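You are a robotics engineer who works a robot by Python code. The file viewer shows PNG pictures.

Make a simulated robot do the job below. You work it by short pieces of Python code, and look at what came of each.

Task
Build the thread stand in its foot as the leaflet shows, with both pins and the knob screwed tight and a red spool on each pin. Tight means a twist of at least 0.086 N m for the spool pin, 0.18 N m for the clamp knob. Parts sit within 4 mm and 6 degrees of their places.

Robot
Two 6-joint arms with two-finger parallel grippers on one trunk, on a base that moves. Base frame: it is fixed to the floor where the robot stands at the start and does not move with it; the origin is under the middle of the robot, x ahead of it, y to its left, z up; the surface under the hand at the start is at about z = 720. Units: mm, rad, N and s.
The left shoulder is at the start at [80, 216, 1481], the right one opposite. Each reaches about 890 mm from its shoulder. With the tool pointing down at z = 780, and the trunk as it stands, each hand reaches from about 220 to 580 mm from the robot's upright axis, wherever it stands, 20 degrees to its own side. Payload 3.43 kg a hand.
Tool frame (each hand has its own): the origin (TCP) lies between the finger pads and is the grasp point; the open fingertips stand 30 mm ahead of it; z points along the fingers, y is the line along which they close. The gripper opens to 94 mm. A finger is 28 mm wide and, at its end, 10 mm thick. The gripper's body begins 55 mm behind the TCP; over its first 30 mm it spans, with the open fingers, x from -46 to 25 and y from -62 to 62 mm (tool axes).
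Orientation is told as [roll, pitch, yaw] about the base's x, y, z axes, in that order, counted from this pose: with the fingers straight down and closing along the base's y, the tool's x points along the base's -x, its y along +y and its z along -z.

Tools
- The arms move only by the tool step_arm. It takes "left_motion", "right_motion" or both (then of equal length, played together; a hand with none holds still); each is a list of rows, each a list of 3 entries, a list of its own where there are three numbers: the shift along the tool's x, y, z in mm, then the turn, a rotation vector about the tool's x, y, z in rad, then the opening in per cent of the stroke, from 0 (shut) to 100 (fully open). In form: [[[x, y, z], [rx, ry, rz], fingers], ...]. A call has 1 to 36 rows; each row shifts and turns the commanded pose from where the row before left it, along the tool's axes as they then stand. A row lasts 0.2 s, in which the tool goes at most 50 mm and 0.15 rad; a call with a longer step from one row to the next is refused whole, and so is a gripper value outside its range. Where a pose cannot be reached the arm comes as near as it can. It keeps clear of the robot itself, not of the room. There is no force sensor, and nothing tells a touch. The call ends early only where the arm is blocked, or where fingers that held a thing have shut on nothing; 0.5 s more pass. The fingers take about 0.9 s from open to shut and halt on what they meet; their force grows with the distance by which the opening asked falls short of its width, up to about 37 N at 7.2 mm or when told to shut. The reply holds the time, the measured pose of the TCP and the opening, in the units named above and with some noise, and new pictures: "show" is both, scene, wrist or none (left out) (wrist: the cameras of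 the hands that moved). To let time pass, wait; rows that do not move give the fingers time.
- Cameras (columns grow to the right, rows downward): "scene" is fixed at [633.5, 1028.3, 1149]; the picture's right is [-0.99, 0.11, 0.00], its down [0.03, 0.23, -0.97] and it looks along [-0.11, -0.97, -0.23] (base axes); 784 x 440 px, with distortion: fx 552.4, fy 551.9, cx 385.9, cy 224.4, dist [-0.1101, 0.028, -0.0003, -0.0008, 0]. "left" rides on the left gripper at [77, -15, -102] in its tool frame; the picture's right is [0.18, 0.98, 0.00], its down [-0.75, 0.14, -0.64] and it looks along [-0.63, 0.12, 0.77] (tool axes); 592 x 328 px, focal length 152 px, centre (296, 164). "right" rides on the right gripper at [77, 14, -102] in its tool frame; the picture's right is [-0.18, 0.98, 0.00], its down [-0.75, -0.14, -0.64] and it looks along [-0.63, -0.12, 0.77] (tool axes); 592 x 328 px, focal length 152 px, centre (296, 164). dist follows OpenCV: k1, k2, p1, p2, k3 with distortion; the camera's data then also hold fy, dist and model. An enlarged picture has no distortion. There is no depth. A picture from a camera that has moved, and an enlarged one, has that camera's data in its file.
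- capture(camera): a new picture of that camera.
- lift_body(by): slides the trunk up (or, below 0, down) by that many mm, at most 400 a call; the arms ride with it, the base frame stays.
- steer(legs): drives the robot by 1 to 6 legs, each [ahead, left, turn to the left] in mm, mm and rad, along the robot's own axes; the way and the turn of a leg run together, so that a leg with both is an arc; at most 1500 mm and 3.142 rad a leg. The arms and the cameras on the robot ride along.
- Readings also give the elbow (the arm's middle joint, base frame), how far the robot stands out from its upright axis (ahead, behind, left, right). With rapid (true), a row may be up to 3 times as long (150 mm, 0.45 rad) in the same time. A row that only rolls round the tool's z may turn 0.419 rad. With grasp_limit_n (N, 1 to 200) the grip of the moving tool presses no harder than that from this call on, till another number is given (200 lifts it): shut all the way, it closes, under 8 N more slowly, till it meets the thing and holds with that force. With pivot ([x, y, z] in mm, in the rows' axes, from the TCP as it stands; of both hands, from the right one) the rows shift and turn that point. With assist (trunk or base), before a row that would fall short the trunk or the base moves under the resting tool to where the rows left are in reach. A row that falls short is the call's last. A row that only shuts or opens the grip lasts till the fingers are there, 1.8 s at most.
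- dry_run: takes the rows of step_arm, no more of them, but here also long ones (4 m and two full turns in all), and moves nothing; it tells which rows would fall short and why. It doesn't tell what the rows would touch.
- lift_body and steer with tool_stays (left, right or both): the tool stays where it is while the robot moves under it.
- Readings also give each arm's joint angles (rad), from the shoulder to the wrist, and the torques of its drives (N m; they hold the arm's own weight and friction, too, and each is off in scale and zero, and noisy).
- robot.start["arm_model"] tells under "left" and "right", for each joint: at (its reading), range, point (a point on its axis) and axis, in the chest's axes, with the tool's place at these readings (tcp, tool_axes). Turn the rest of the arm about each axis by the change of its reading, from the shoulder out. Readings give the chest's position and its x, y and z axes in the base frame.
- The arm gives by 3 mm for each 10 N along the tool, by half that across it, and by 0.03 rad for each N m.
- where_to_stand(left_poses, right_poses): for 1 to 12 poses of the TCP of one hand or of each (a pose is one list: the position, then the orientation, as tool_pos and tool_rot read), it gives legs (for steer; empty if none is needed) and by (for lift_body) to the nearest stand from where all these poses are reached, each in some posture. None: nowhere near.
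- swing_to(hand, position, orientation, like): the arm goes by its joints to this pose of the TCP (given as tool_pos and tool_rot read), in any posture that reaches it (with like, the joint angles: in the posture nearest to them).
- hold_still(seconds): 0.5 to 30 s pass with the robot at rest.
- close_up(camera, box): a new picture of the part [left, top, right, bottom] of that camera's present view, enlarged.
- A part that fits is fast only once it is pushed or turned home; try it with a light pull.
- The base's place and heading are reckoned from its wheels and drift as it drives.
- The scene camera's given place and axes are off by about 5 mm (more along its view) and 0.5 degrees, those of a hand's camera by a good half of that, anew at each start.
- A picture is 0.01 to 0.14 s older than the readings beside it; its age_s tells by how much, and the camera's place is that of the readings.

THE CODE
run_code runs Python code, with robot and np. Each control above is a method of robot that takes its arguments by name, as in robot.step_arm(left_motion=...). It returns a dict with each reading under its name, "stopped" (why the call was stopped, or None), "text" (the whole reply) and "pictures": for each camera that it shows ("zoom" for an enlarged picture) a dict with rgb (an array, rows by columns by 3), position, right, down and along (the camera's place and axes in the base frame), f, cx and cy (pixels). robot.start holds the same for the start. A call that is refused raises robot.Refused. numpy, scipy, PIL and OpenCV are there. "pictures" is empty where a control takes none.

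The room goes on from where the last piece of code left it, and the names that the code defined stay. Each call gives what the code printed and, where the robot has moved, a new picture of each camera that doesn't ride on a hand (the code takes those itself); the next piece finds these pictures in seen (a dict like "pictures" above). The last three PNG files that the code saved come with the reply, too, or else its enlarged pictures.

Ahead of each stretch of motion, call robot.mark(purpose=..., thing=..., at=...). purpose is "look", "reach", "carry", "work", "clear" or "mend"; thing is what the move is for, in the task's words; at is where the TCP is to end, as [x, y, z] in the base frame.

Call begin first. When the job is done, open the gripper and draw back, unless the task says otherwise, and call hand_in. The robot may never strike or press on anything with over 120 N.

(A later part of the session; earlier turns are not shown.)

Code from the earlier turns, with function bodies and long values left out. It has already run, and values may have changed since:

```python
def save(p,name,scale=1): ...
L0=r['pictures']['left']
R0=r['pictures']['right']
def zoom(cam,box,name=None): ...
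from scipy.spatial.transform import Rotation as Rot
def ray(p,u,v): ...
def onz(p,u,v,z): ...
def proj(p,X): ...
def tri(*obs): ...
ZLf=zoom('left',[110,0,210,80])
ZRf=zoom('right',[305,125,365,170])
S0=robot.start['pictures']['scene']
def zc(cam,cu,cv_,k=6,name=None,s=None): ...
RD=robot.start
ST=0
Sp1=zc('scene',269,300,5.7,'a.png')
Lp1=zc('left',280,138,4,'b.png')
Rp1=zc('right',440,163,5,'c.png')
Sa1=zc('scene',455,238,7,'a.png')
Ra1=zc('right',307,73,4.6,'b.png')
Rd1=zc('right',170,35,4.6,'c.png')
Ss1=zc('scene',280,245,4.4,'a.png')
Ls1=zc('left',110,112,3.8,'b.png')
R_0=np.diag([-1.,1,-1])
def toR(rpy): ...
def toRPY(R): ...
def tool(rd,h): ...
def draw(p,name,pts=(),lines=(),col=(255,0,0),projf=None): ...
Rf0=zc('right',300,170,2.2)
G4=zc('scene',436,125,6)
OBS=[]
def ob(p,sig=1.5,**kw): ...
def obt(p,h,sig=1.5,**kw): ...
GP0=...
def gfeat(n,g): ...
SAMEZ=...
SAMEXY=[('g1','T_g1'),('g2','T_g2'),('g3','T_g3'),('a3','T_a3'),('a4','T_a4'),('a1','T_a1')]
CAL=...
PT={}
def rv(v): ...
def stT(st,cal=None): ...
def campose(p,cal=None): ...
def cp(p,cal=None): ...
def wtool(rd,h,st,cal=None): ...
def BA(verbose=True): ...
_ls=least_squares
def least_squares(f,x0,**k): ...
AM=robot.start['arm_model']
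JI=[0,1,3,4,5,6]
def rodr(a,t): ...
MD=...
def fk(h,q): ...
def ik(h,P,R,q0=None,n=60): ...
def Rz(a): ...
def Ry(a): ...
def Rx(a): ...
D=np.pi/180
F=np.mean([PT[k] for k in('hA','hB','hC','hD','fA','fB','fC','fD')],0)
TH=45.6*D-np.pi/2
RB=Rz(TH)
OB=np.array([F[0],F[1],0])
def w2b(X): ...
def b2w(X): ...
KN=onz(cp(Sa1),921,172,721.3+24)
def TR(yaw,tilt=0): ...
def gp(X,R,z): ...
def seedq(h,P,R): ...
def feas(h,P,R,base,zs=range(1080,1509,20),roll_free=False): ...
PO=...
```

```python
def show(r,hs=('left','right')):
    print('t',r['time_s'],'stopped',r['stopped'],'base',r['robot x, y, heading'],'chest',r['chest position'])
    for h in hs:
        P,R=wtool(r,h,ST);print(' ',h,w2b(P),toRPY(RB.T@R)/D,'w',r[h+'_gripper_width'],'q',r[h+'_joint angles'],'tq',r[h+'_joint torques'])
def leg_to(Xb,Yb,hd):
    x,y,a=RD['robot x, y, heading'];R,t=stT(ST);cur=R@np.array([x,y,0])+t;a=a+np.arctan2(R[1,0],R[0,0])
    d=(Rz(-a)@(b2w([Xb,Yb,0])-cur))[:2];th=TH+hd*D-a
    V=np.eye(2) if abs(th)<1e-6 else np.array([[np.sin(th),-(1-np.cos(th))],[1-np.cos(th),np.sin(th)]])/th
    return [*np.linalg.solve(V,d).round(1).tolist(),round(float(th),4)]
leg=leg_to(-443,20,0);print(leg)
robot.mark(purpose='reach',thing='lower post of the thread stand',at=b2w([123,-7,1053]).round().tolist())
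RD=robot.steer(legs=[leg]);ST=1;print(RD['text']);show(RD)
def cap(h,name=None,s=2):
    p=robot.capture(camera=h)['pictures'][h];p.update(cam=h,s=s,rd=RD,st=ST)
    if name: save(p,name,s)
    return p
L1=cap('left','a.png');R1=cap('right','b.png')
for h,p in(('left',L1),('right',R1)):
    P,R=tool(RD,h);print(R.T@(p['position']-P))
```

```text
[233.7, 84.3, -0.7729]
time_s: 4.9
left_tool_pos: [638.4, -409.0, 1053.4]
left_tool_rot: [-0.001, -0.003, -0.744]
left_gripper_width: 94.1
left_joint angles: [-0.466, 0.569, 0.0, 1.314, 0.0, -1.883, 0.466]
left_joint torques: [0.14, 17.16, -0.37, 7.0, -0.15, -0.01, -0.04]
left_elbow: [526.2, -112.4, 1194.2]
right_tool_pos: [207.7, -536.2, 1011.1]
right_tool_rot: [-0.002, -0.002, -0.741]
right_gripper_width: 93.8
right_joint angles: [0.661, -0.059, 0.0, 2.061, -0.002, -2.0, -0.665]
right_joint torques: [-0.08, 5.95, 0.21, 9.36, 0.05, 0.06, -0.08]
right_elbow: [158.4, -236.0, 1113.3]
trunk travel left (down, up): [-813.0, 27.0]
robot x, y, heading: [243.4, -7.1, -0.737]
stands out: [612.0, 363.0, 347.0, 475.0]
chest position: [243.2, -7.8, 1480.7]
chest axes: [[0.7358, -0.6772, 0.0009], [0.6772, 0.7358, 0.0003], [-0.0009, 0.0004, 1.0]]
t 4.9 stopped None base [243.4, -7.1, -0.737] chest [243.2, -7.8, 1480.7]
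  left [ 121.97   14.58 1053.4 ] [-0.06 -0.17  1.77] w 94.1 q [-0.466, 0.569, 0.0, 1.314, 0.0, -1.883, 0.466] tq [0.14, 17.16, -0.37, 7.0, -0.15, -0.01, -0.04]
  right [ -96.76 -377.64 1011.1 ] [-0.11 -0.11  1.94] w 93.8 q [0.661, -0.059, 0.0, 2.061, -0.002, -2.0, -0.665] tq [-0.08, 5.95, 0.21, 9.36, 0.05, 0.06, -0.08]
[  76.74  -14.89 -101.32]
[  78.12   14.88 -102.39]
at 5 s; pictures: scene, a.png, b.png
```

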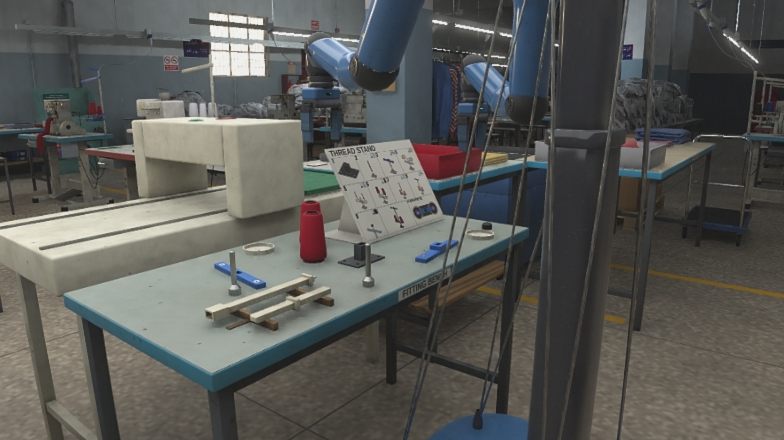

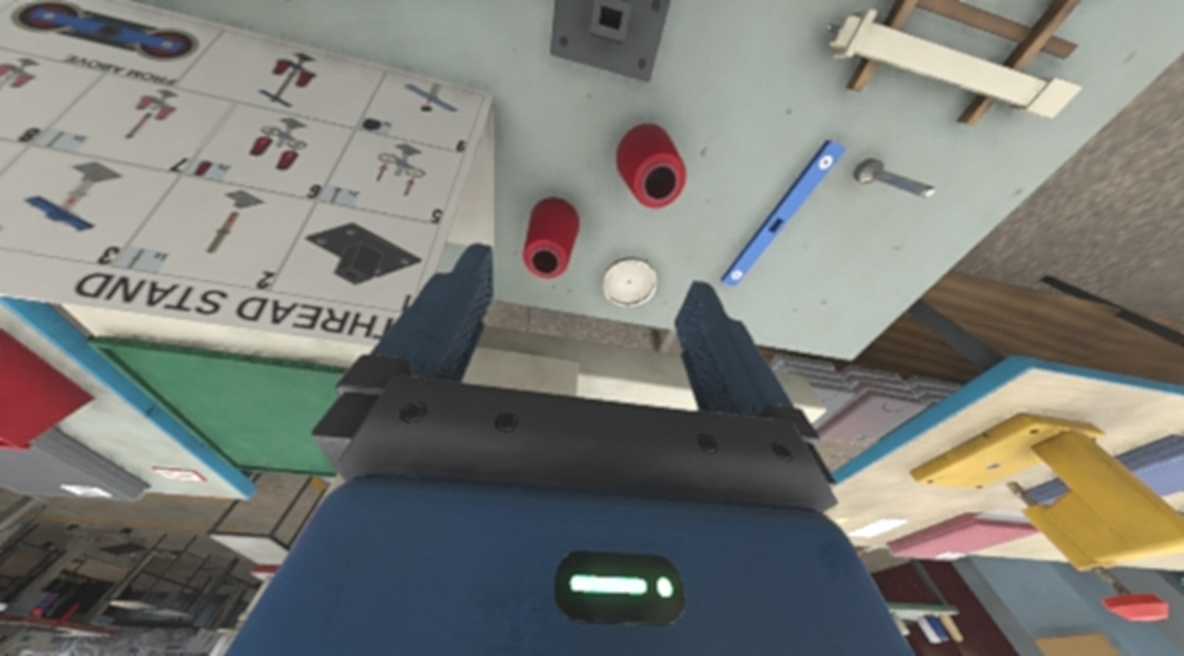

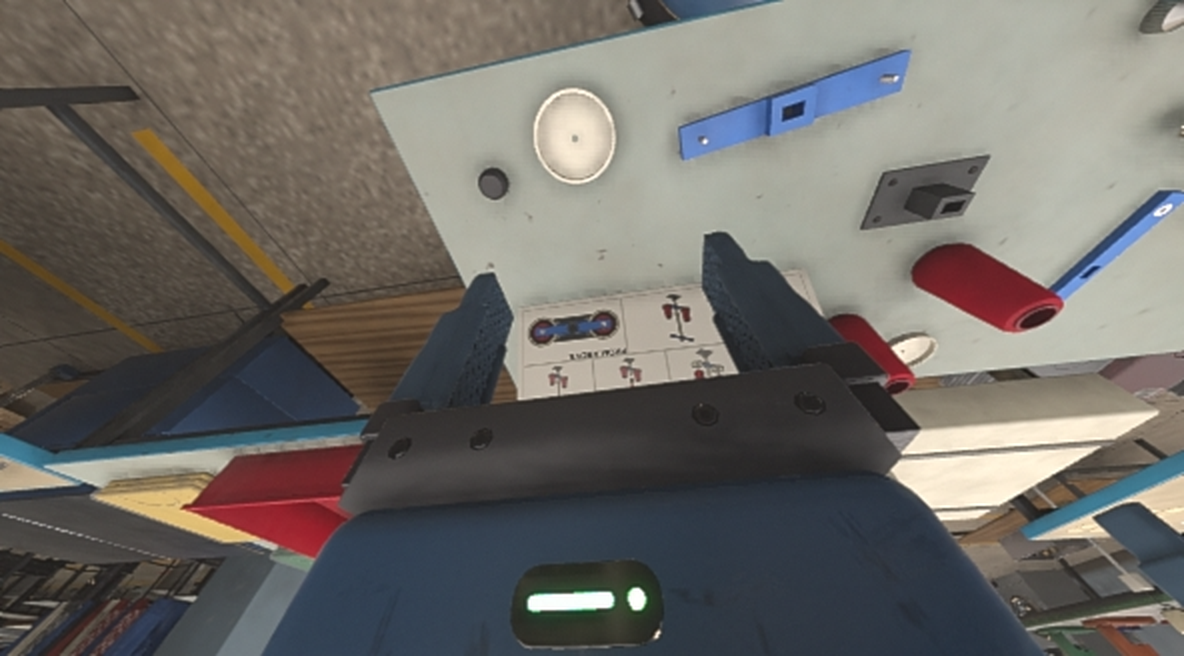

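```python
np.set_printoptions(precision=3)
def chest(rd):
    U,_,Vt=np.linalg.svd(np.array(rd['chest axes']).T);return np.array(rd['chest position']),U@Vt
def diag(p):
    h=p['cam'];rd=p['rd'];c,C=chest(rd);P,R=tool(rd,h);campose(p);M=p['M'];fp,fr,_,_=fk(h,np.array(rd[h+'_joint angles'])[JI])
    print(h,'tool-fk',C.T@(P-c)-fp,Rot.from_matrix(fr.T@C.T@R).as_rotvec()*1e3,'cam in fk',fr.T@(C.T@(p['position']-c)-fp),Rot.from_matrix(fr.T@C.T@M).as_rotvec()*1e3,'cam in tool',R.T@(p['position']-P),Rot.from_matrix(R.T@M).as_rotvec()*1e3)
for p in(L0,L1,R0,R1): diag(p)
np.set_printoptions(precision=2)
def look(cam,Xb,k=6,name=None):
    if cam=='scene':
        o,M=campose(dict(S0,cam='scene'));c=(b2w(Xb)-o)@M;x,y=c[:2]/c[2];r2=x*x+y*y;f=1-.1101*r2+.028*r2*r2
        u,v=385.9+552.4*x*f,224.4+551.9*y*f
    else: u,v=proj(cp(cap(cam,s=1)),b2w(Xb))
    return zc(cam,u,v,k,name)
La=look('left',[20,0,740],5,'a.png');Ra=look('right',[0,0,740],6,'b.png');Sx=zc('scene',375,168,12,'c.png')
```

```text
left tool-fk [ 0.592 -0.392  0.379] [-0.104  2.159  2.012] cam in fk [  76.892  -14.102 -101.49 ] [-579.721 -481.111 1327.725] cam in tool [  77.674  -13.855 -100.945] [-581.469 -482.248 1325.272]
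left tool-fk [-0.205 -0.754 -0.043] [ 1.106 -1.724  0.063] cam in fk [  77.123  -15.523 -101.157] [-580.069 -481.353 1326.736] cam in tool [  76.742  -14.886 -101.316] [-579.809 -479.214 1327.42 ]
right tool-fk [ 1.139 -0.949  0.379] [-0.528 -1.091  2.284] cam in fk [  77.122   15.647 -102.919] [-506.45  -609.773 1675.201] cam in tool [  78.183   16.476 -102.617] [-505.651 -608.621 1673.021]
right tool-fk [-0.897 -0.732 -0.206] [-0.557 -0.402  0.336] cam in fk [  79.052   14.124 -102.156] [-505.588 -607.698 1680.127] cam in tool [  78.116   14.883 -102.386] [-504.916 -607.742 1679.663]
at 5 s; pictures: a.png, b.png, c.png
```

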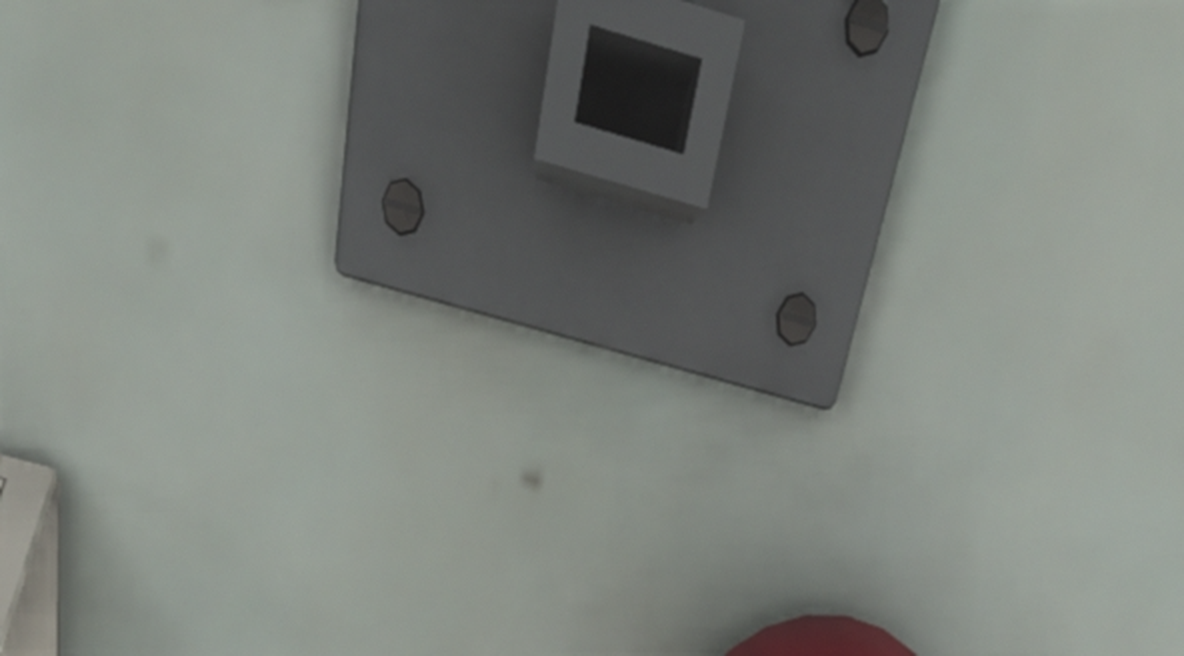

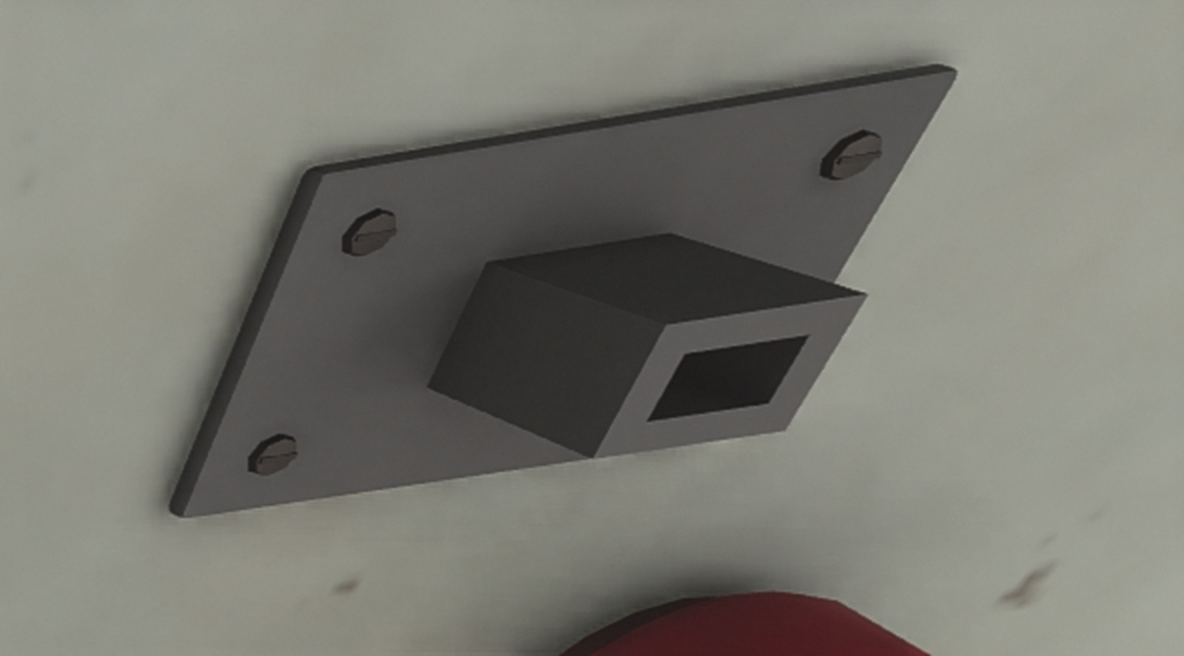

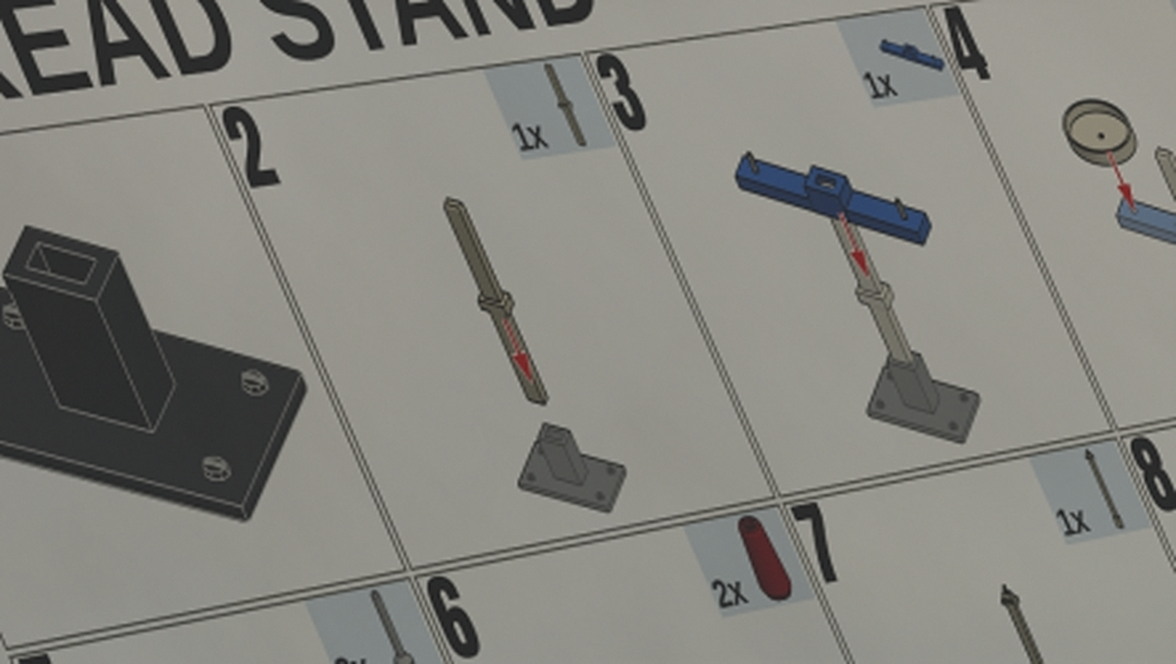

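```python
Lb=look('left',[10,350,740],3.4,'a.png');Rb=look('right',[-115,-183,740],4.4,'b.png');Rc=look('right',[-90,-430,730],3.4,'c.png')
```

```text
at 5 s; pictures: a.png, b.png, c.png
```

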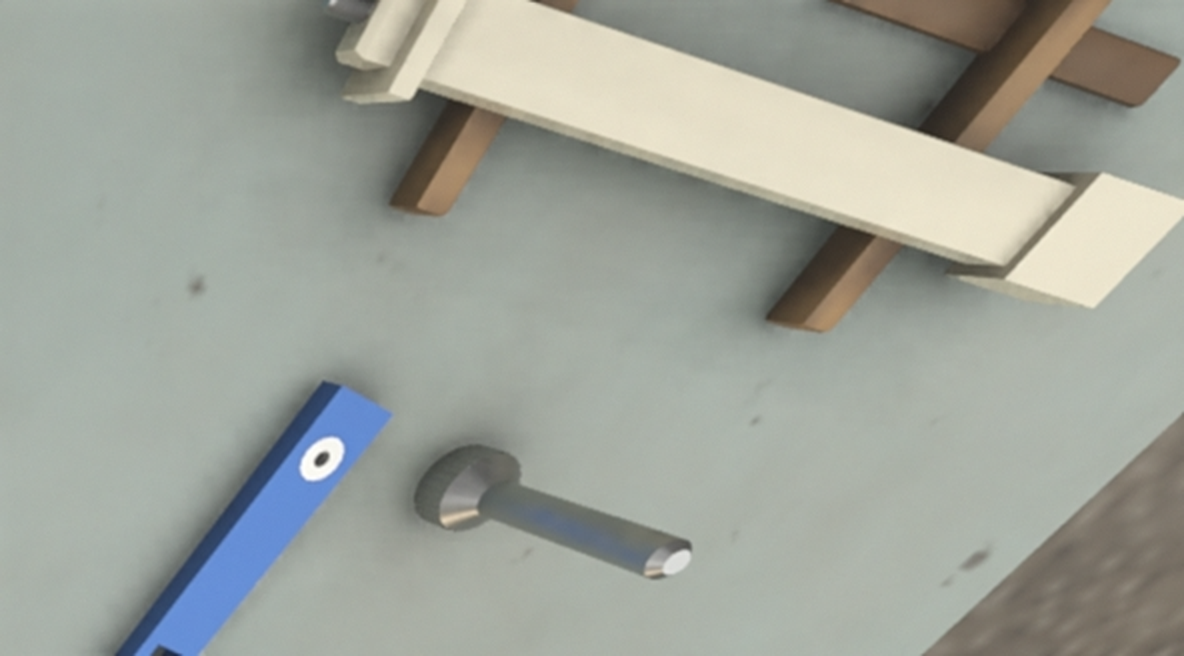

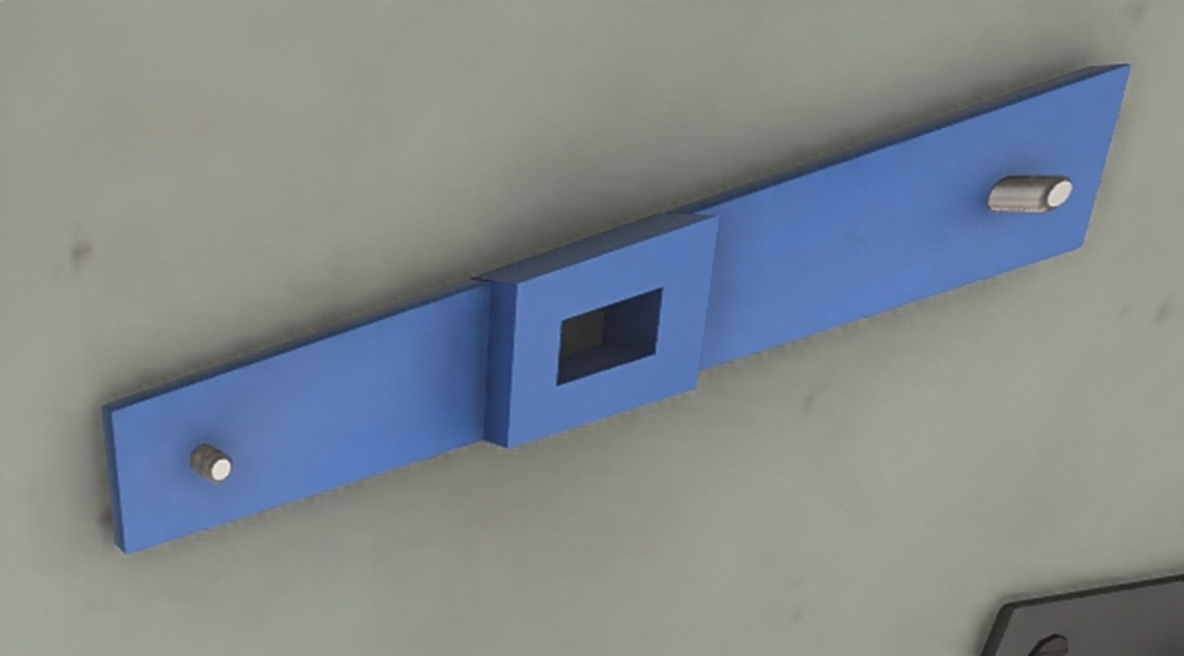

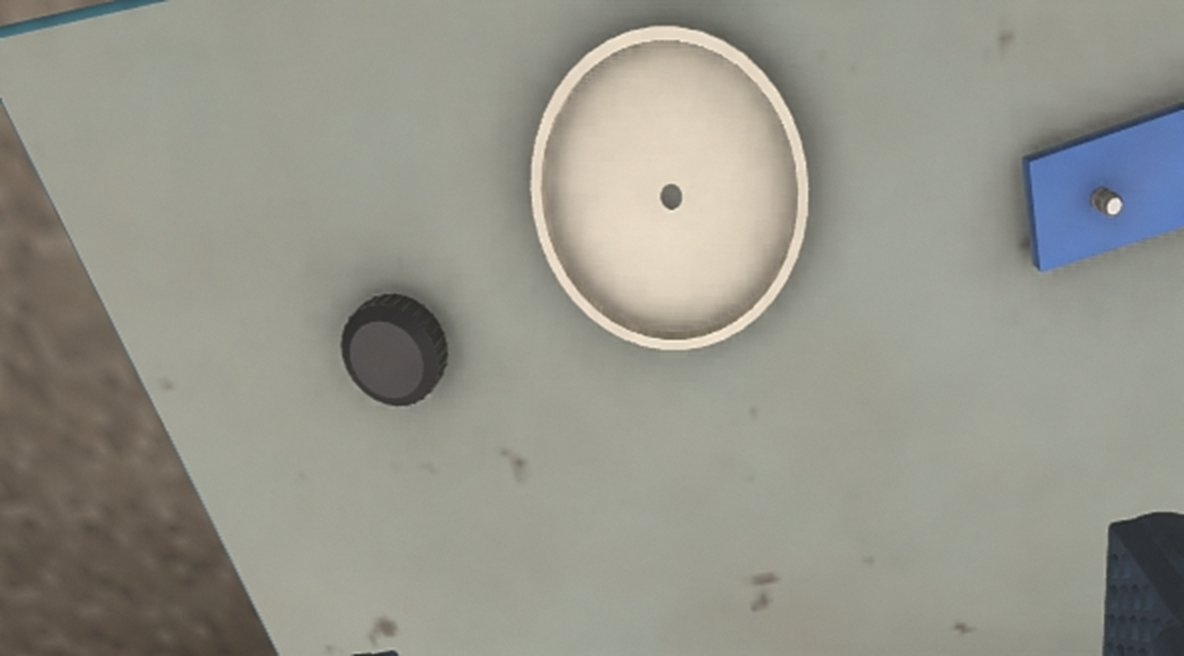

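```python
Lc=zc('left',335,108,3.3,'a.png');Rd=zc('right',520,135,3.4,'b.png');Sy=zc('scene',330,105,5,'c.png')
```

```text
at 5 s; pictures: a.png, b.png, c.png
```

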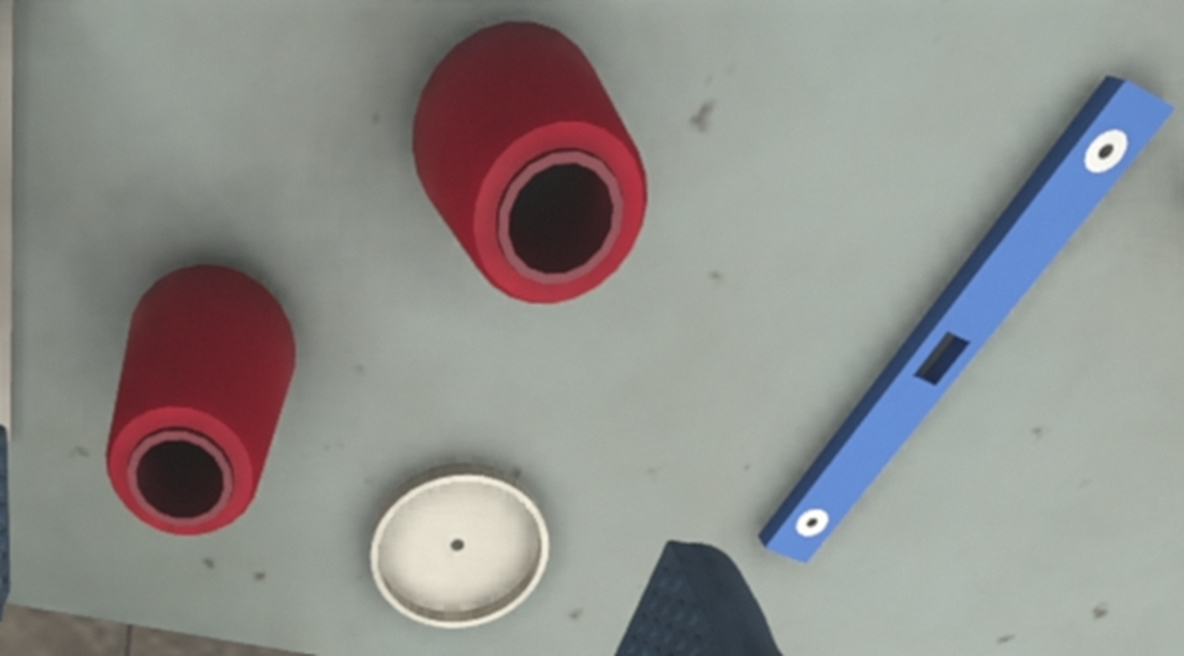

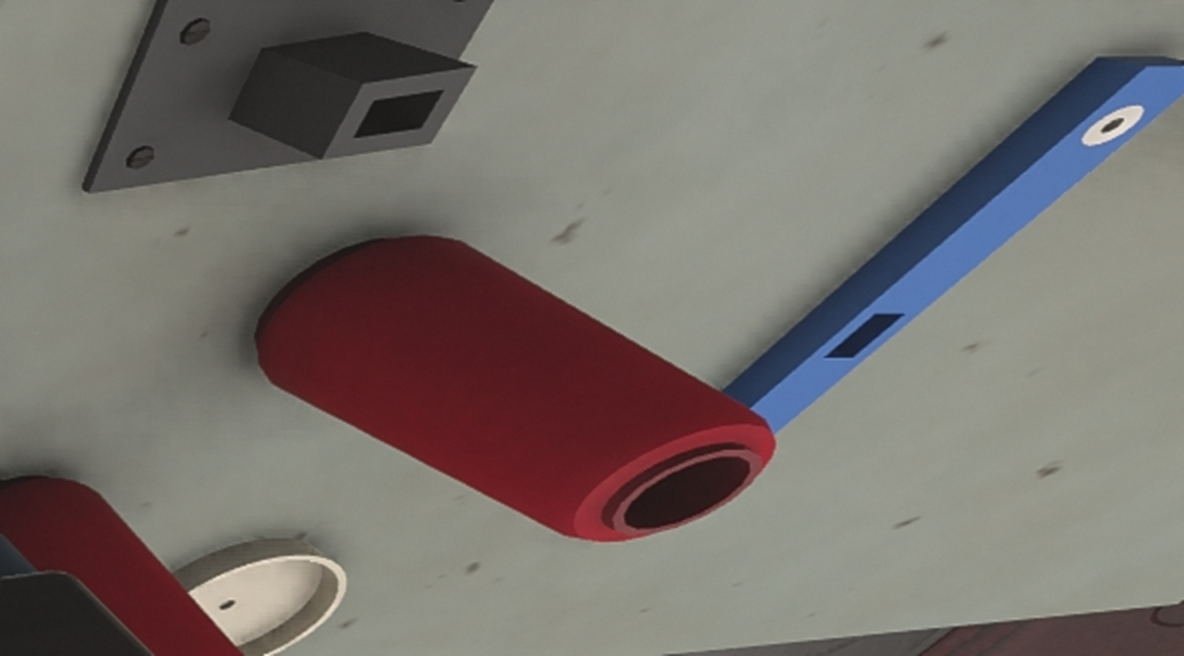

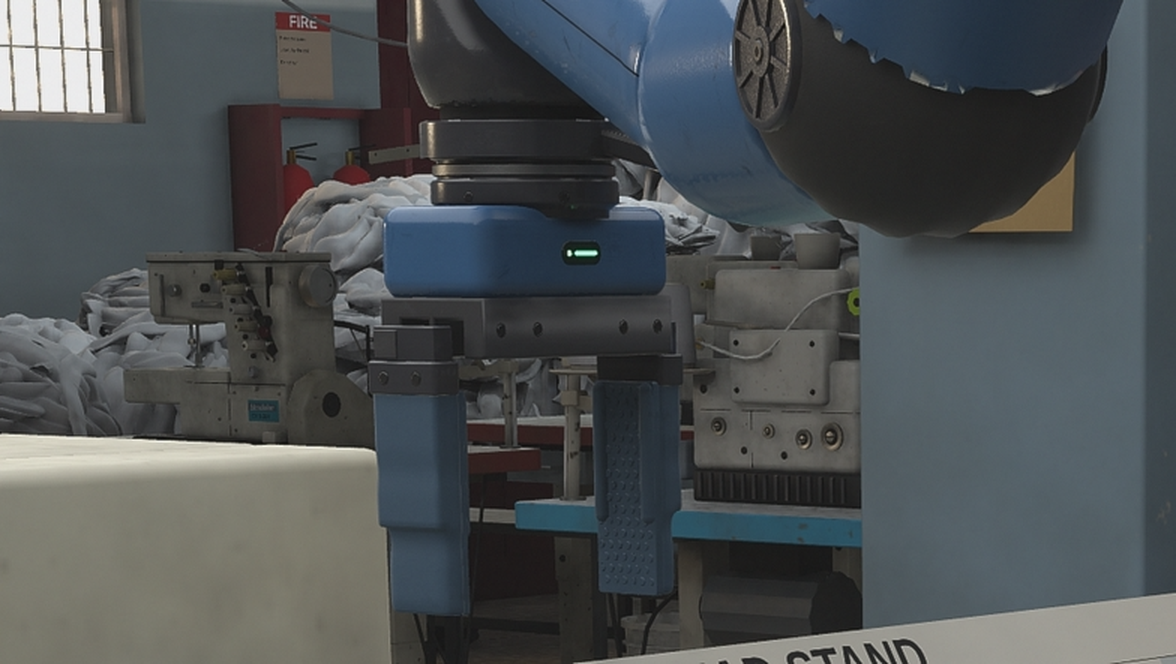

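```python
ob(La,hA=(591,25),hB=(702,59),hC=(684,153),hD=(575,122),fB=(745,19),fC=(708,210),fD=(534,160));ob(La,2.5,sB=(867,25),sC=(797,319),sD=(403,207))
ob(Ra,hA=(684,353),hB=(811,334),hC=(769,403),hD=(646,422),fA=(666,325),fB=(868,293),fC=(786,430),fD=(594,459));ob(Ra,2.5,sA=(374,234),sB=(857,157),sD=(277,458))
ob(Lb,gE1=(322,459),pinA=(677,561),g1=(392,414),g2=(342,385),us3=(1103,173),us4=(1003,279),us2=(1094,307),uc2=(410,99),uc4=(388,92))
ob(Rb,st1=(219,468),st2=(1059,193),a1=(112,410),a2=(127,554),a3=(1130,65),a4=(1082,248),hb1=(518,284),hb2=(508,448),hb3=(718,215),hb4=(696,388),ah1=(561,320),ah2=(556,386),ah3=(663,287),ah4=(656,353))
ob(Rc,dB=(671,196),kn=(386,359));ob(Rc,2.5,T1=(384,628),T2=(518,463));ob(Sa1,kn=(921,172))
ob(Lc,spA=(560,216),spB=(180,477),dA=(457,545),gE1=(1106,151),gE2=(812,522),g3=(806,563),g4=(766,547),T6=(208,563),T7=(259,576),gh1=(949,331),gh2=(970,342),gh3=(935,386),gh4=(913,375))
ob(Rd,gE1=(1112,125),dA=(227,605),spA=(687,493));ob(Sp1,gh1=(374,100),gh2=(339,110),gh4=(335,84))
ob(Lp1,2,T5=(213,211));ob(Lb,2,T5=(196,286));ob(Rd,2,T5=(935,41));ob(La,2,T8=(532,479));ob(Ra,2,T8=(346,584));ob(ZRf,2,T8=(380,531));ob(ZLf,2,T8=(468,452))
obt(Sy,'left',1.5,so_p=(501,329),si_p=(537,328),si_m=(623,326),so_m=(658,326),fs1_p=(415,379),fs2_p=(384,378))
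SAMEZ[-1]+=['gh1','gh2','gh3','gh4']
NOMT=dict(left=np.array([77.,-14.8,-101.8]),right=np.array([77.3,14.4,-102.2]))
NOMR={h:Rot.from_matrix([tool(p['rd'],h)[1].T@p['M'] for p in ps]).mean().as_matrix() for h,ps in(('left',(L0,L1)),('right',(R0,R1)))}
for k in list(CAL):
    if k[:2]=='n_': del CAL[k]
CAMRD={}
def nk(rd,h): return 'n_%s_%.2f'%(h,rd['time_s'])
def prep(p):
    if 'M' not in p:
        U,_,Vt=np.linalg.svd(np.array([p['right'],p['down'],p['along']]).T);p['M']=U@Vt
    if p['cam']!='scene': CAMRD.setdefault(nk(p['rd'],p['cam']),(np.array(p['position']),p['M']))
_mt={}
def mtool(rd,h):
    "mean of tool reading and camera reading (odometry frame)"
    k=nk(rd,h)
    if k in _mt: return _mt[k]
    P,R=tool(rd,h)
    if k in CAMRD:
        o,M=CAMRD[k];R2=M@NOMR[h].T;Rm=R@rv(Rot.from_matrix(R.T@R2).as_rotvec()*.4);P=.6*P+.4*(o-Rm@NOMT[h]);R=Rm;_mt[k]=(P,R)
    return P,R
def wtool(rd,h,st,cal=None):
    cal=cal or CAL;P,Rt=mtool(rd,h);R,t=stT(st,cal);P=R@P+t;Rt=R@Rt;k=nk(rd,h)
    if k in cal: P=P+cal[k][:3];Rt=rv(cal[k][3:]*1e-3)@Rt
    return P,Rt
def mount(h,cal=None):
    c=(cal or CAL)[h];return NOMT[h]+NOMR[h]@c[:3],NOMR[h]@rv(c[3:]*1e-3)
def campose(p,cal=None):
    cal=cal or CAL;prep(p);h=p['cam']
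    if h=='scene':
        c=cal[h];M=p['M'];return p['position']+M@c[:3],M@rv(c[3:]*1e-3)
    P,R=wtool(p['rd'],h,p['st'],cal);t,M=mount(h,cal);return P+R@t,R@M
def BA(verbose=True,only=None):
    for p,n,*_ in OBS:
        prep(p)
        if p['cam']!='scene': CAL.setdefault(nk(p['rd'],p['cam']),np.zeros(6))
        if n[0] in'@#': CAL.setdefault(nk(p['rd'],n[1:].split(':')[0]),np.zeros(6))
        if p['st']: CAL.setdefault('st%d'%p['st'],np.zeros(6))
    names=sorted({o[1] for o in OBS if o[1][0]!='@'})
    for n in names:
        if n not in PT:
            oo=[(cp(p),u,v) for p,m,u,v,s in OBS if m==n]
            PT[n]=tri(*oo)[0] if len({tuple(o[0]['position'].round()) for o in oo})>1 else onz(*oo[0],730)
    keys=list(CAL);x0=np.concatenate([CAL[k] for k in keys]+[PT[n] for n in names])
    def un(x):
        cal={};i=0
        for k in keys: cal[k]=x[i:i+len(CAL[k])];i+=len(CAL[k])
        return cal,dict(zip(names,x[i:].reshape(-1,3)))
    ck=[p['cam'] if p['cam']=='scene' else nk(p['rd'],p['cam']) for p,*_ in OBS];cams={k:o[0] for k,o in zip(ck,OBS)};ci=np.array([list(cams).index(k) for k in ck])
    K=np.array([[p['f']*p['s'],p['cx']*p['s'],p['cy']*p['s'],u,v,s] for p,n,u,v,s in OBS])
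    def res(x):
        cal,pt=un(x);g=dict(zip(GP0,cal['g']));cs=[campose(p,cal) for p in cams.values()]
        o=np.array([c[0] for c in cs])[ci];M=np.array([c[1] for c in cs])[ci];X=[];tc={}
        for p,n,*_ in OBS:
            if n[0]=='@':
                h,f=n[1:].split(':');k=nk(p['rd'],h)
                if k not in tc: tc[k]=wtool(p['rd'],h,p['st'],cal)
                X.append(tc[k][0]+tc[k][1]@gfeat(f,g))
            else: X.append(pt[n])
        c=np.einsum('ni,nij->nj',np.array(X)-o,M)
        out=list(((K[:,1:3]+K[:,:1]*c[:,:2]/c[:,2:]-K[:,3:5])/K[:,5:]).ravel())
        for k in keys:
            if k=='scene': out+=list(cal[k]/[5,5,10,8,8,8])
            elif k in('left','right'): out+=list(cal[k]/[3,3,5,5,5,5])
            elif k[:2]=='n_': out+=list(cal[k]/[.7,.7,.5,1.6,1.6,1.8])
            elif k[:2]=='st': out+=list(cal[k]/[30,30,.1,.1,.1,50])
        out+=[(g[k]-v[0])/v[1] for k,v in GP0.items()]+[(cal['T'][0]-720)/3]
        for G in SAMEZ:
            G=[pt[n][2] for n in G if n in pt];m=sum(G)/max(1,len(G));out+=[(z-m)/.15 for z in G]
        for a,b in SAMEXY: out+=list((pt[a]-pt[b])[:2]/.2)
        out+=[(pt[n][2]-cal['T'][0])/.15 for n in names if n[0]=='T']
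        return np.array(out)
    s=_ls(res,x0,max_nfev=12,xtol=1e-7,ftol=1e-4)
    cal,pt=un(s.x);CAL.update(cal);PT.update(pt);r=res(s.x)
    if verbose:
        cov=np.linalg.pinv(s.jac.T@s.jac);sd=un(np.sqrt(np.diag(cov)))[0]
        for k in keys: print(k,CAL[k],'+-',sd[k])
    e=np.hypot(r[:2*len(OBS):2],r[1:2*len(OBS):2]);print('rms',np.sqrt((e**2).mean()),[(OBS[i][0]['cam'],OBS[i][1],float(round(e[i],1))) for i in np.argsort(-e)[:6]])
BA()
def reframe():
    global F,TH,RB,OB
    F=np.mean([PT[k] for k in('hA','hB','hC','hD','fA','fB','fC','fD')],0);d=PT['sB']-PT['sA']+PT['sC']-PT['sD']+PT['fB']-PT['fA']+PT['fC']-PT['fD']
    TH=np.arctan2(d[1],d[0])-np.pi/2;RB=Rz(TH);OB=np.array([F[0],F[1],0]);print('foot',F,TH/D)
reframe()
def B(n): return w2b(PT[n])
for n in sorted(PT): print(n,B(n),end='; ')
```

```text
scene [-0.6   3.11  1.09 -5.04  0.53  2.62] +- [1.86 1.11 2.26 0.7  1.45 0.69]
left [ 0.93 -3.95 -0.11  2.73 -1.85 -2.11] +- [0.17 0.42 0.55 1.37 1.49 1.3 ]
right [-3.51 -0.85  6.43  3.46 -1.27  3.87] +- [0.15 0.42 0.54 1.48 1.38 1.3 ]
T [720.6] +- [0.8]
g [ 24.22 -64.36  39.38  21.6   13.38  47.61  29.71  56.     7.5   63.18 -48.63] +- [0.35 0.59 0.24 0.14 0.26 0.2  0.47 0.93 0.21 0.53 0.59]
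n_left_0.00 [ 0.26  0.01  0.03 -0.06 -1.18  0.83] +- [0.58 0.61 0.36 1.13 1.23 1.42]
n_right_0.00 [-0.27 -0.01 -0.39  0.12  0.55 -0.01] +- [0.6  0.61 0.32 1.18 1.27 1.39]
n_left_4.90 [-0.59  0.21  0.49  0.91  0.5  -0.75] +- [0.61 0.61 0.35 1.21 1.15 1.45]
st1 [-4.35 -2.14  0.02  0.   -0.   -7.26] +- [0.83 0.9  0.1  0.1  0.1  1.63]
n_right_4.90 [ 0.59 -0.21 -0.11 -0.24 -0.34 -0.33] +- [0.61 0.61 0.41 1.29 1.17 1.43]
rms 0.6043800525532221 [('left', 'us3', 2.1), ('scene', 'lb1', 1.9), ('scene', 'T2', 1.7), ('left', 'lb1', 1.6), ('left', 'us4', 1.6), ('left', 'gh2', 1.4)]
foot [ 540.58 -333.51  766.23] -44.36112663235335
T1 [   5.85 -547.12  720.6 ]; T2 [ -50.24 -472.43  720.6 ]; T4 [-143.03  346.8   720.59]; T5 [ 26.8  221.34 720.59]; T6 [320.69 -14.81 720.59]; T7 [323.18  11.37 720.6 ]; T8 [ 59.97  -7.56 720.57]; T_a1 [-117.77 -288.75  720.62]; T_a3 [-144.58  -81.9   720.62]; T_a4 [-113.76  -77.67  720.63]; T_g1 [ 46.11 305.92 720.59]; T_g2 [ 42.07 282.65 720.59]; T_g3 [252.58 271.87 720.58]; a1 [-117.76 -288.73  732.07]; a2 [ -86.69 -284.68  732.06]; a3 [-144.55  -81.86  732.05]; a4 [-113.74  -77.63  732.04]; ah1 [-120.52 -194.19  744.35]; ah2 [-108.14 -192.59  744.36]; ah3 [-123.13 -173.88  744.35]; ah4 [-110.94 -172.23  744.39]; dA [282.92 104.28 723.67]; dB [-125.66 -399.15  723.66]; fA [-12.24 -16.2  766.18]; fB [-12.35  16.16 766.2 ]; fC [ 12.27  16.46 766.16]; fD [ 12.32 -16.29 766.23]; g1 [ 46.1  305.91 732.23]; g2 [ 42.06 282.63 732.21]; g3 [252.57 271.83 732.26]; g4 [248.38 248.7  732.22]; gE1 [ 63.71 291.37 732.25]; gE2 [231.17 263.35 732.24]; gh1 [136.07 273.14 732.27]; gh2 [137.89 284.   732.24]; gh3 [158.79 281.57 732.24]; gh4 [156.76 270.18 732.21]; hA [ -6.06 -10.14 766.24]; hB [ -6.17  10.13 766.3 ]; hC [  6.06  10.13 766.27]; hD [  6.18 -10.25 766.23]; hb1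 [-128.97 -205.18  744.32]; hb2 [ -97.5  -200.95  744.35]; hb3 [-134.08 -165.52  744.33]; hb4 [-102.45 -161.26  744.36]; kn [ -97.76 -500.32  741.28]; la1 [-129.26  446.64  747.96]; la2 [-109.72  446.11  748.01]; lb1 [-129.12  252.03  747.95]; lb2 [-109.62  251.9   747.97]; lc1 [-135.26  354.21  753.93]; lc2 [-103.51  354.18  753.93]; lc3 [-135.27  345.06  753.86]; lc4 [-103.81  345.4   753.96]; lf1 [  83.13 -522.08  732.02]; pinA [ 61.33 353.9  820.15]; pinB [-133.56  134.73  820.15]; sA [-21.97 -42.06 728.28]; sB [-21.81  41.74 728.29]; sC [ 22.02  41.91 728.31]; sD [ 22.02 -42.05 728.28]; spA [103.72  70.12 848.34]; spB [206.68 -26.18 848.34]; st1 [-104.68 -267.57  748.06]; st2 [-126.75  -99.03  748.07]; uc1 [-55.37 237.45 754.12]; uc2 [-23.89 236.88 754.13]; uc3 [-55.88 230.62 754.16]; uc4 [-24.   229.93 754.11]; us1 [-52.28 488.92 751.32]; us2 [-26.12 489.23 751.39]; us3 [-52.57 453.32 751.31]; us4 [-26.15 453.01 751.29];
at 5 s; pictures: none, as the robot has not moved
```

```python
from scipy.spatial.transform import Slerp
from scipy.ndimage import gaussian_filter1d
OPEN=dict(left=100.,right=100.)
def cur(h):
    P,R=wtool(RD,h,ST);return w2b(P),RB.T@R
def slerp(A,B_,t): return A@rv(Rot.from_matrix(A.T@B_).as_rotvec()*t)
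def mix(a,b,t): return (a[0]+(b[0]-a[0])*t,slerp(a[1],b[1],t))
def plan(h,wps,op=None,v=42,w=.135,blend=.5,start=None,vend=.3,opspan=(0,.7),wz=.38):
    "wps: list of (P,R) in bench frame; corners rounded; returns rows, poses"
    W=[start or cur(h)]
    for P,R in wps: W.append((np.array(P,float),W[-1][1] if R is None else R))
    bl=blend if hasattr(blend,'__len__') else [(blend,blend)]*len(W)
    pts=[W[0]];last=W[0]
    for i in range(1,len(W)):
        if i<len(W)-1:
            a=mix(W[i],W[i-1],bl[i-1][0]);b=mix(W[i],W[i+1],bl[i-1][1])
            pts+=[mix(last,a,t) for t in np.linspace(0,1,15)[1:]]+[mix(mix(a,W[i],t),mix(W[i],b,t),t) for t in np.linspace(0,1,25)[1:]];last=b
        else: pts+=[mix(last,W[i],t) for t in np.linspace(0,1,15)[1:]]
    def cost(a,b): return max(np.linalg.norm(b[0]-a[0])/v,np.linalg.norm(Rot.from_matrix(a[1].T@b[1]).as_rotvec())/w)
    s=np.r_[0,np.cumsum([cost(a,b)+1e-9 for a,b in zip(pts,pts[1:])])]
    n=1
    while True:
        k=np.arange(n);sp=np.minimum(1,np.minimum(.4+.35*k,vend+.3*(n-1-k)))
        if sp.sum()>=s[-1]: break
        n+=1
    ss=np.cumsum(sp)*s[-1]/sp.sum();poses=[W[0]]
    for x in ss:
        j=min(np.searchsorted(s,x),len(s)-1);poses.append(mix(pts[j-1],pts[j],min(1,(x-s[j-1])/(s[j]-s[j-1]))))
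    rows=[];o0=OPEN[h];o1=o0 if op is None else op
    for i,(a,b) in enumerate(zip(poses,poses[1:])):
        f=np.clip(((i+1)/n-opspan[0])/(opspan[1]-opspan[0]),0,1)
        rows.append([(a[1].T@(b[0]-a[0])).round(3).tolist(),Rot.from_matrix(a[1].T@b[1]).as_rotvec().round(5).tolist(),round(float(o0+(o1-o0)*f),1)])
    return rows,poses
def check(h,poses,dz=0):
    c,C=chest(RD);Rs,t=stT(ST);c=Rs@c+t+[0,0,dz];C=Rs@C;q=np.array(RD[h+'_joint angles'])[JI];mm=np.full(6,9.);em=0
    for P,R in poses:
        q,e,mg=ik(h,C.T@(b2w(P)-c),C.T@RB@R,q);mm=np.minimum(mm,mg);em=max(em,e)
    print(h,len(poses)-1,'rows; margins',mm,'err',round(em,1),'q end',q)
def sync(r):
    global RD
    RD=r
    for h in('left','right'): prep(cap(h))
HIST=[]
def go(left=None,right=None,quiet=False,**kw):
    m={h:list(x) for h,x in(('left',left),('right',right)) if x};n=max(len(x) for x in m.values())
    for h in m: m[h]+=[[[0,0,0],[0,0,0],m[h][-1][2]]]*(n-len(m[h]))
    for i in range(0,n,36):
        r=robot.step_arm(**{h+'_motion':x[i:i+36] for h,x in m.items()},**kw);sync(r);HIST.append(r)
        for h in m: OPEN[h]=m[h][i:i+36][-1][2]
        if r['stopped']: print('STOPPED',r['text']);break
    extra=[l for l in r['text'].split('\n') if l.split(':')[0] not in robot.start]
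    if extra: print(extra)
    if not quiet: show(r,list(m))
    return r
def mark(purpose,thing,P):
    R,t=stT(ST);robot.mark(purpose=purpose,thing=thing,at=(R.T@(b2w(P)-t)).round(1).tolist())
def grip(o): return [[[0,0,0],[0,0,0],o]]
Rg=TR(-90,-45);Pg=gp([-119.45,325,742.2],Rg,21);Ppre=Pg+[0,-20,42]
rows,poses=plan('left',[(Ppre+[10,-40,70],slerp(cur('left')[1],Rg,.85)),(Ppre,Rg)],op=50)
check('left',poses);print(robot.dry_run(left_motion=rows)['text'])
```

```text
left 15 rows; margins [ 1.4   1.03  1.04  2.14 -0.    2.  ] err 0.0 q end [-0.39 -0.11  1.23 -0.72 -1.49 -1.  ]
every row is in reach
at 5 s; pictures: scene
```

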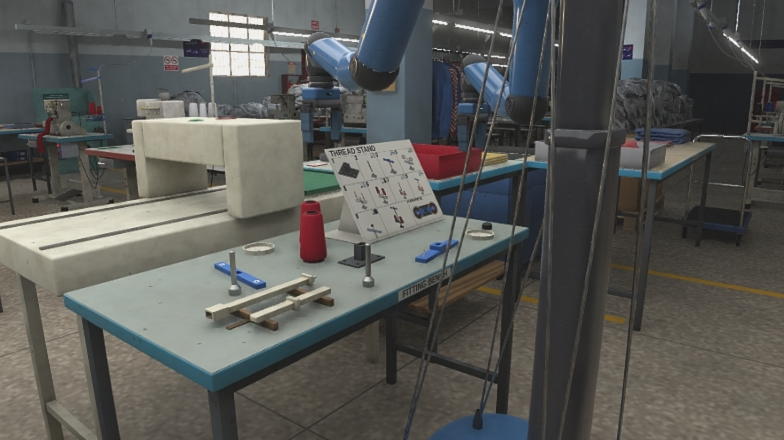

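```python
rows,poses=plan('left',[(Ppre+[45,-25,55],slerp(cur('left')[1],Rg,.72)),(Ppre,Rg)],op=50)
check('left',poses)
mark('reach','lower post',Pg)
go(left=rows)
print('target',Ppre,toRPY(Rg)/D)
def drawB(p,name,pts=(),lines=()):
    c=cp(p);draw(p,name,[b2w(x) for x in pts],[[b2w(x) for x in l] for l in lines],projf=lambda X:proj(c,X)/p['s'])
L2=look('left',[-110,375,745],2.4);drawB(L2,'a.png',[B(n) for n in 'lc1 lc2 lc3 lc4 la1 la2 us1 us2 us3 us4'.split()])
S2=look('scene',[-119,290,800],4,'b.png')
```

```text
left 15 rows; margins [1.4  1.04 1.11 2.14 0.05 2.  ] err 0.1 q end [-0.39 -0.11  1.23 -0.72 -1.49 -1.  ]
["left joints allow a turn about the tool's z of: [1.92, -4.014]"]
t 8.2 stopped None base [243.5, -7.1, -0.737] chest [243.8, -8.7, 1480.9]
  left [-118.72  292.08  799.91] [ -0.08  44.93 -90.08] w 46.0 q [-0.387, -0.115, 0.0, 1.232, -0.724, -1.487, -1.005] tq [0.22, 4.95, -0.56, 5.35, -0.98, -0.49, -0.08]
target [-119.45  290.15  799.05] [  0.  45. -90.]
at 8 s; pictures: scene, a.png, b.png
```

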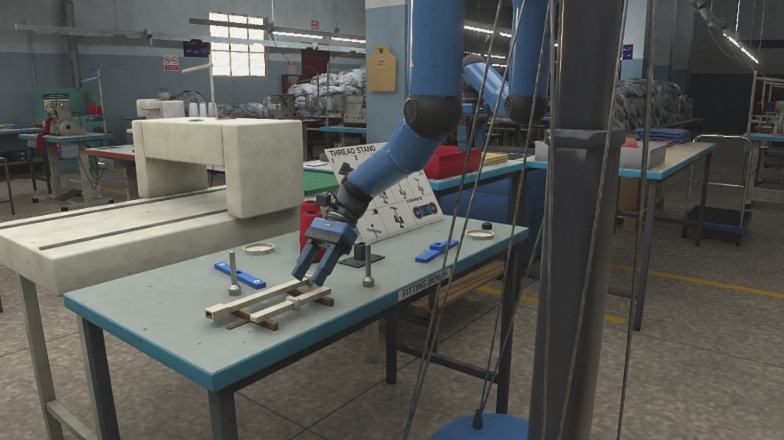

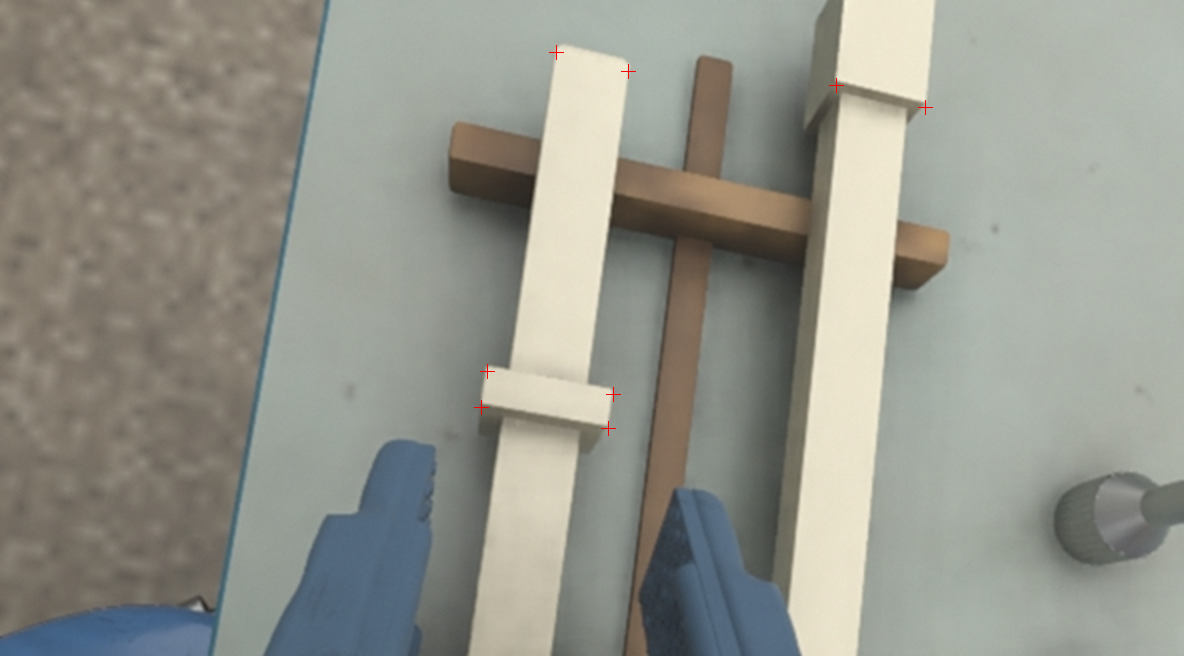

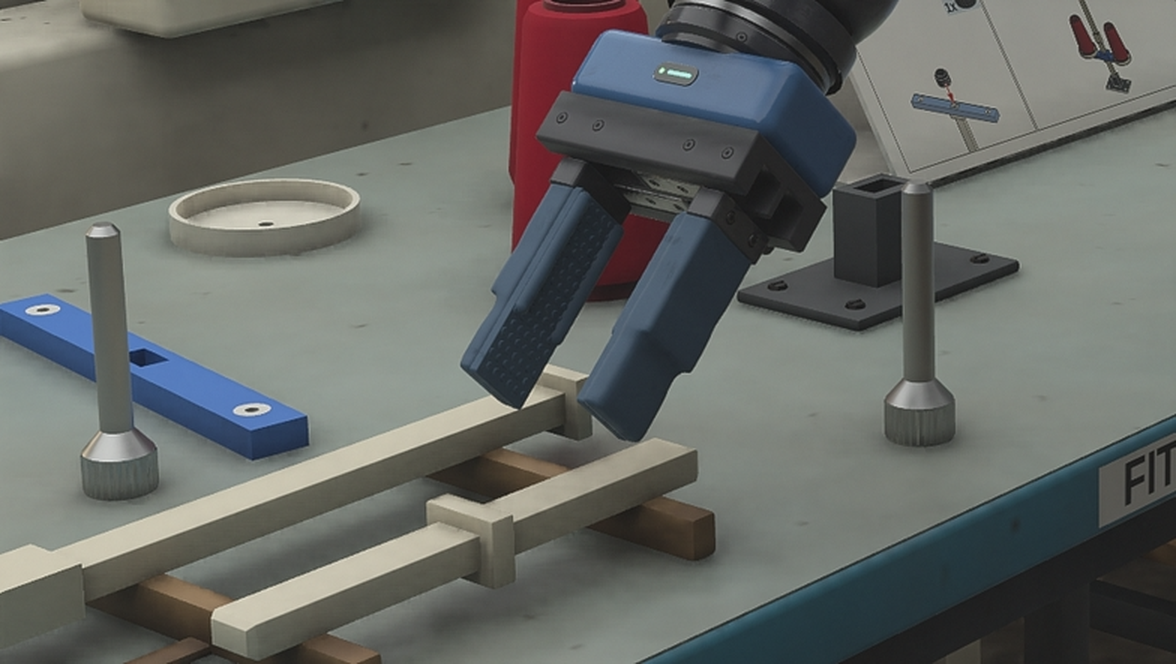

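```python
ob(L2,lc1=(486,366),lc2=(614,389),lc3=(481,403),lc4=(609,425),us3=(837,82),us4=(926,104))
obt(S2,'left',1.5,so_p=(561,117),si_p=(597,125),si_m=(689,145),so_m=(727,153))
BA(False);print(CAL['left'],CAL['st1'],CAL['T']);reframe();print(cur('left')[0])
cx=np.mean([B(n) for n in('lc1','lc2','lc3','lc4')],0);print(cx)
Pg=gp([cx[0],cx[1]-24.7,cx[2]-11.75],Rg,21)
rows,poses=plan('left',[(Pg,Rg)],v=22)
go(left=rows+grip(0));print(Pg)
L3=look('left',[-119,385,745],2.4);drawB(L3,'a.png',[B(n) for n in 'lc1 lc2 lc3 lc4 la1 la2 us1 us2 us3 us4'.split()])
S3=look('scene',[-119,345,760],5);drawB(S3,'b.png',[B(n) for n in 'lc1 lc2 lc3 lc4 la1 la2 lb1 lb2'.split()])
```

```text
rms 0.60069846019211 [('left', 'us3', 2.0), ('scene', 'lb1', 1.9), ('scene', 'T2', 1.7), ('left', 'us4', 1.6), ('left', 'lb1', 1.6), ('left', 'gh2', 1.4)]
[ 0.94 -3.84 -0.31  2.51 -1.9  -2.19] [-4.43 -2.48  0.01 -0.   -0.   -7.17] [720.59]
foot [ 540.66 -333.56  766.25] -44.36458205370533
[-118.51  291.4   799.82]
[-119.55  350.02  753.99]
["left joints allow a turn about the tool's z of: [2.094, -3.84]"]
t 10.6 stopped None base [243.5, -7.1, -0.737] chest [243.8, -8.9, 1481.0]
  left [-119.29  310.19  756.06] [ -0.15  45.08 -90.02] w 23.2 q [-0.321, -0.04, 0.0, 0.984, -0.773, -1.323, -0.927] tq [-0.73, 5.46, -0.62, 4.85, -0.52, -0.54, -0.08]
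[-119.55  310.47  757.09]
at 11 s; pictures: scene, a.png, b.png
```

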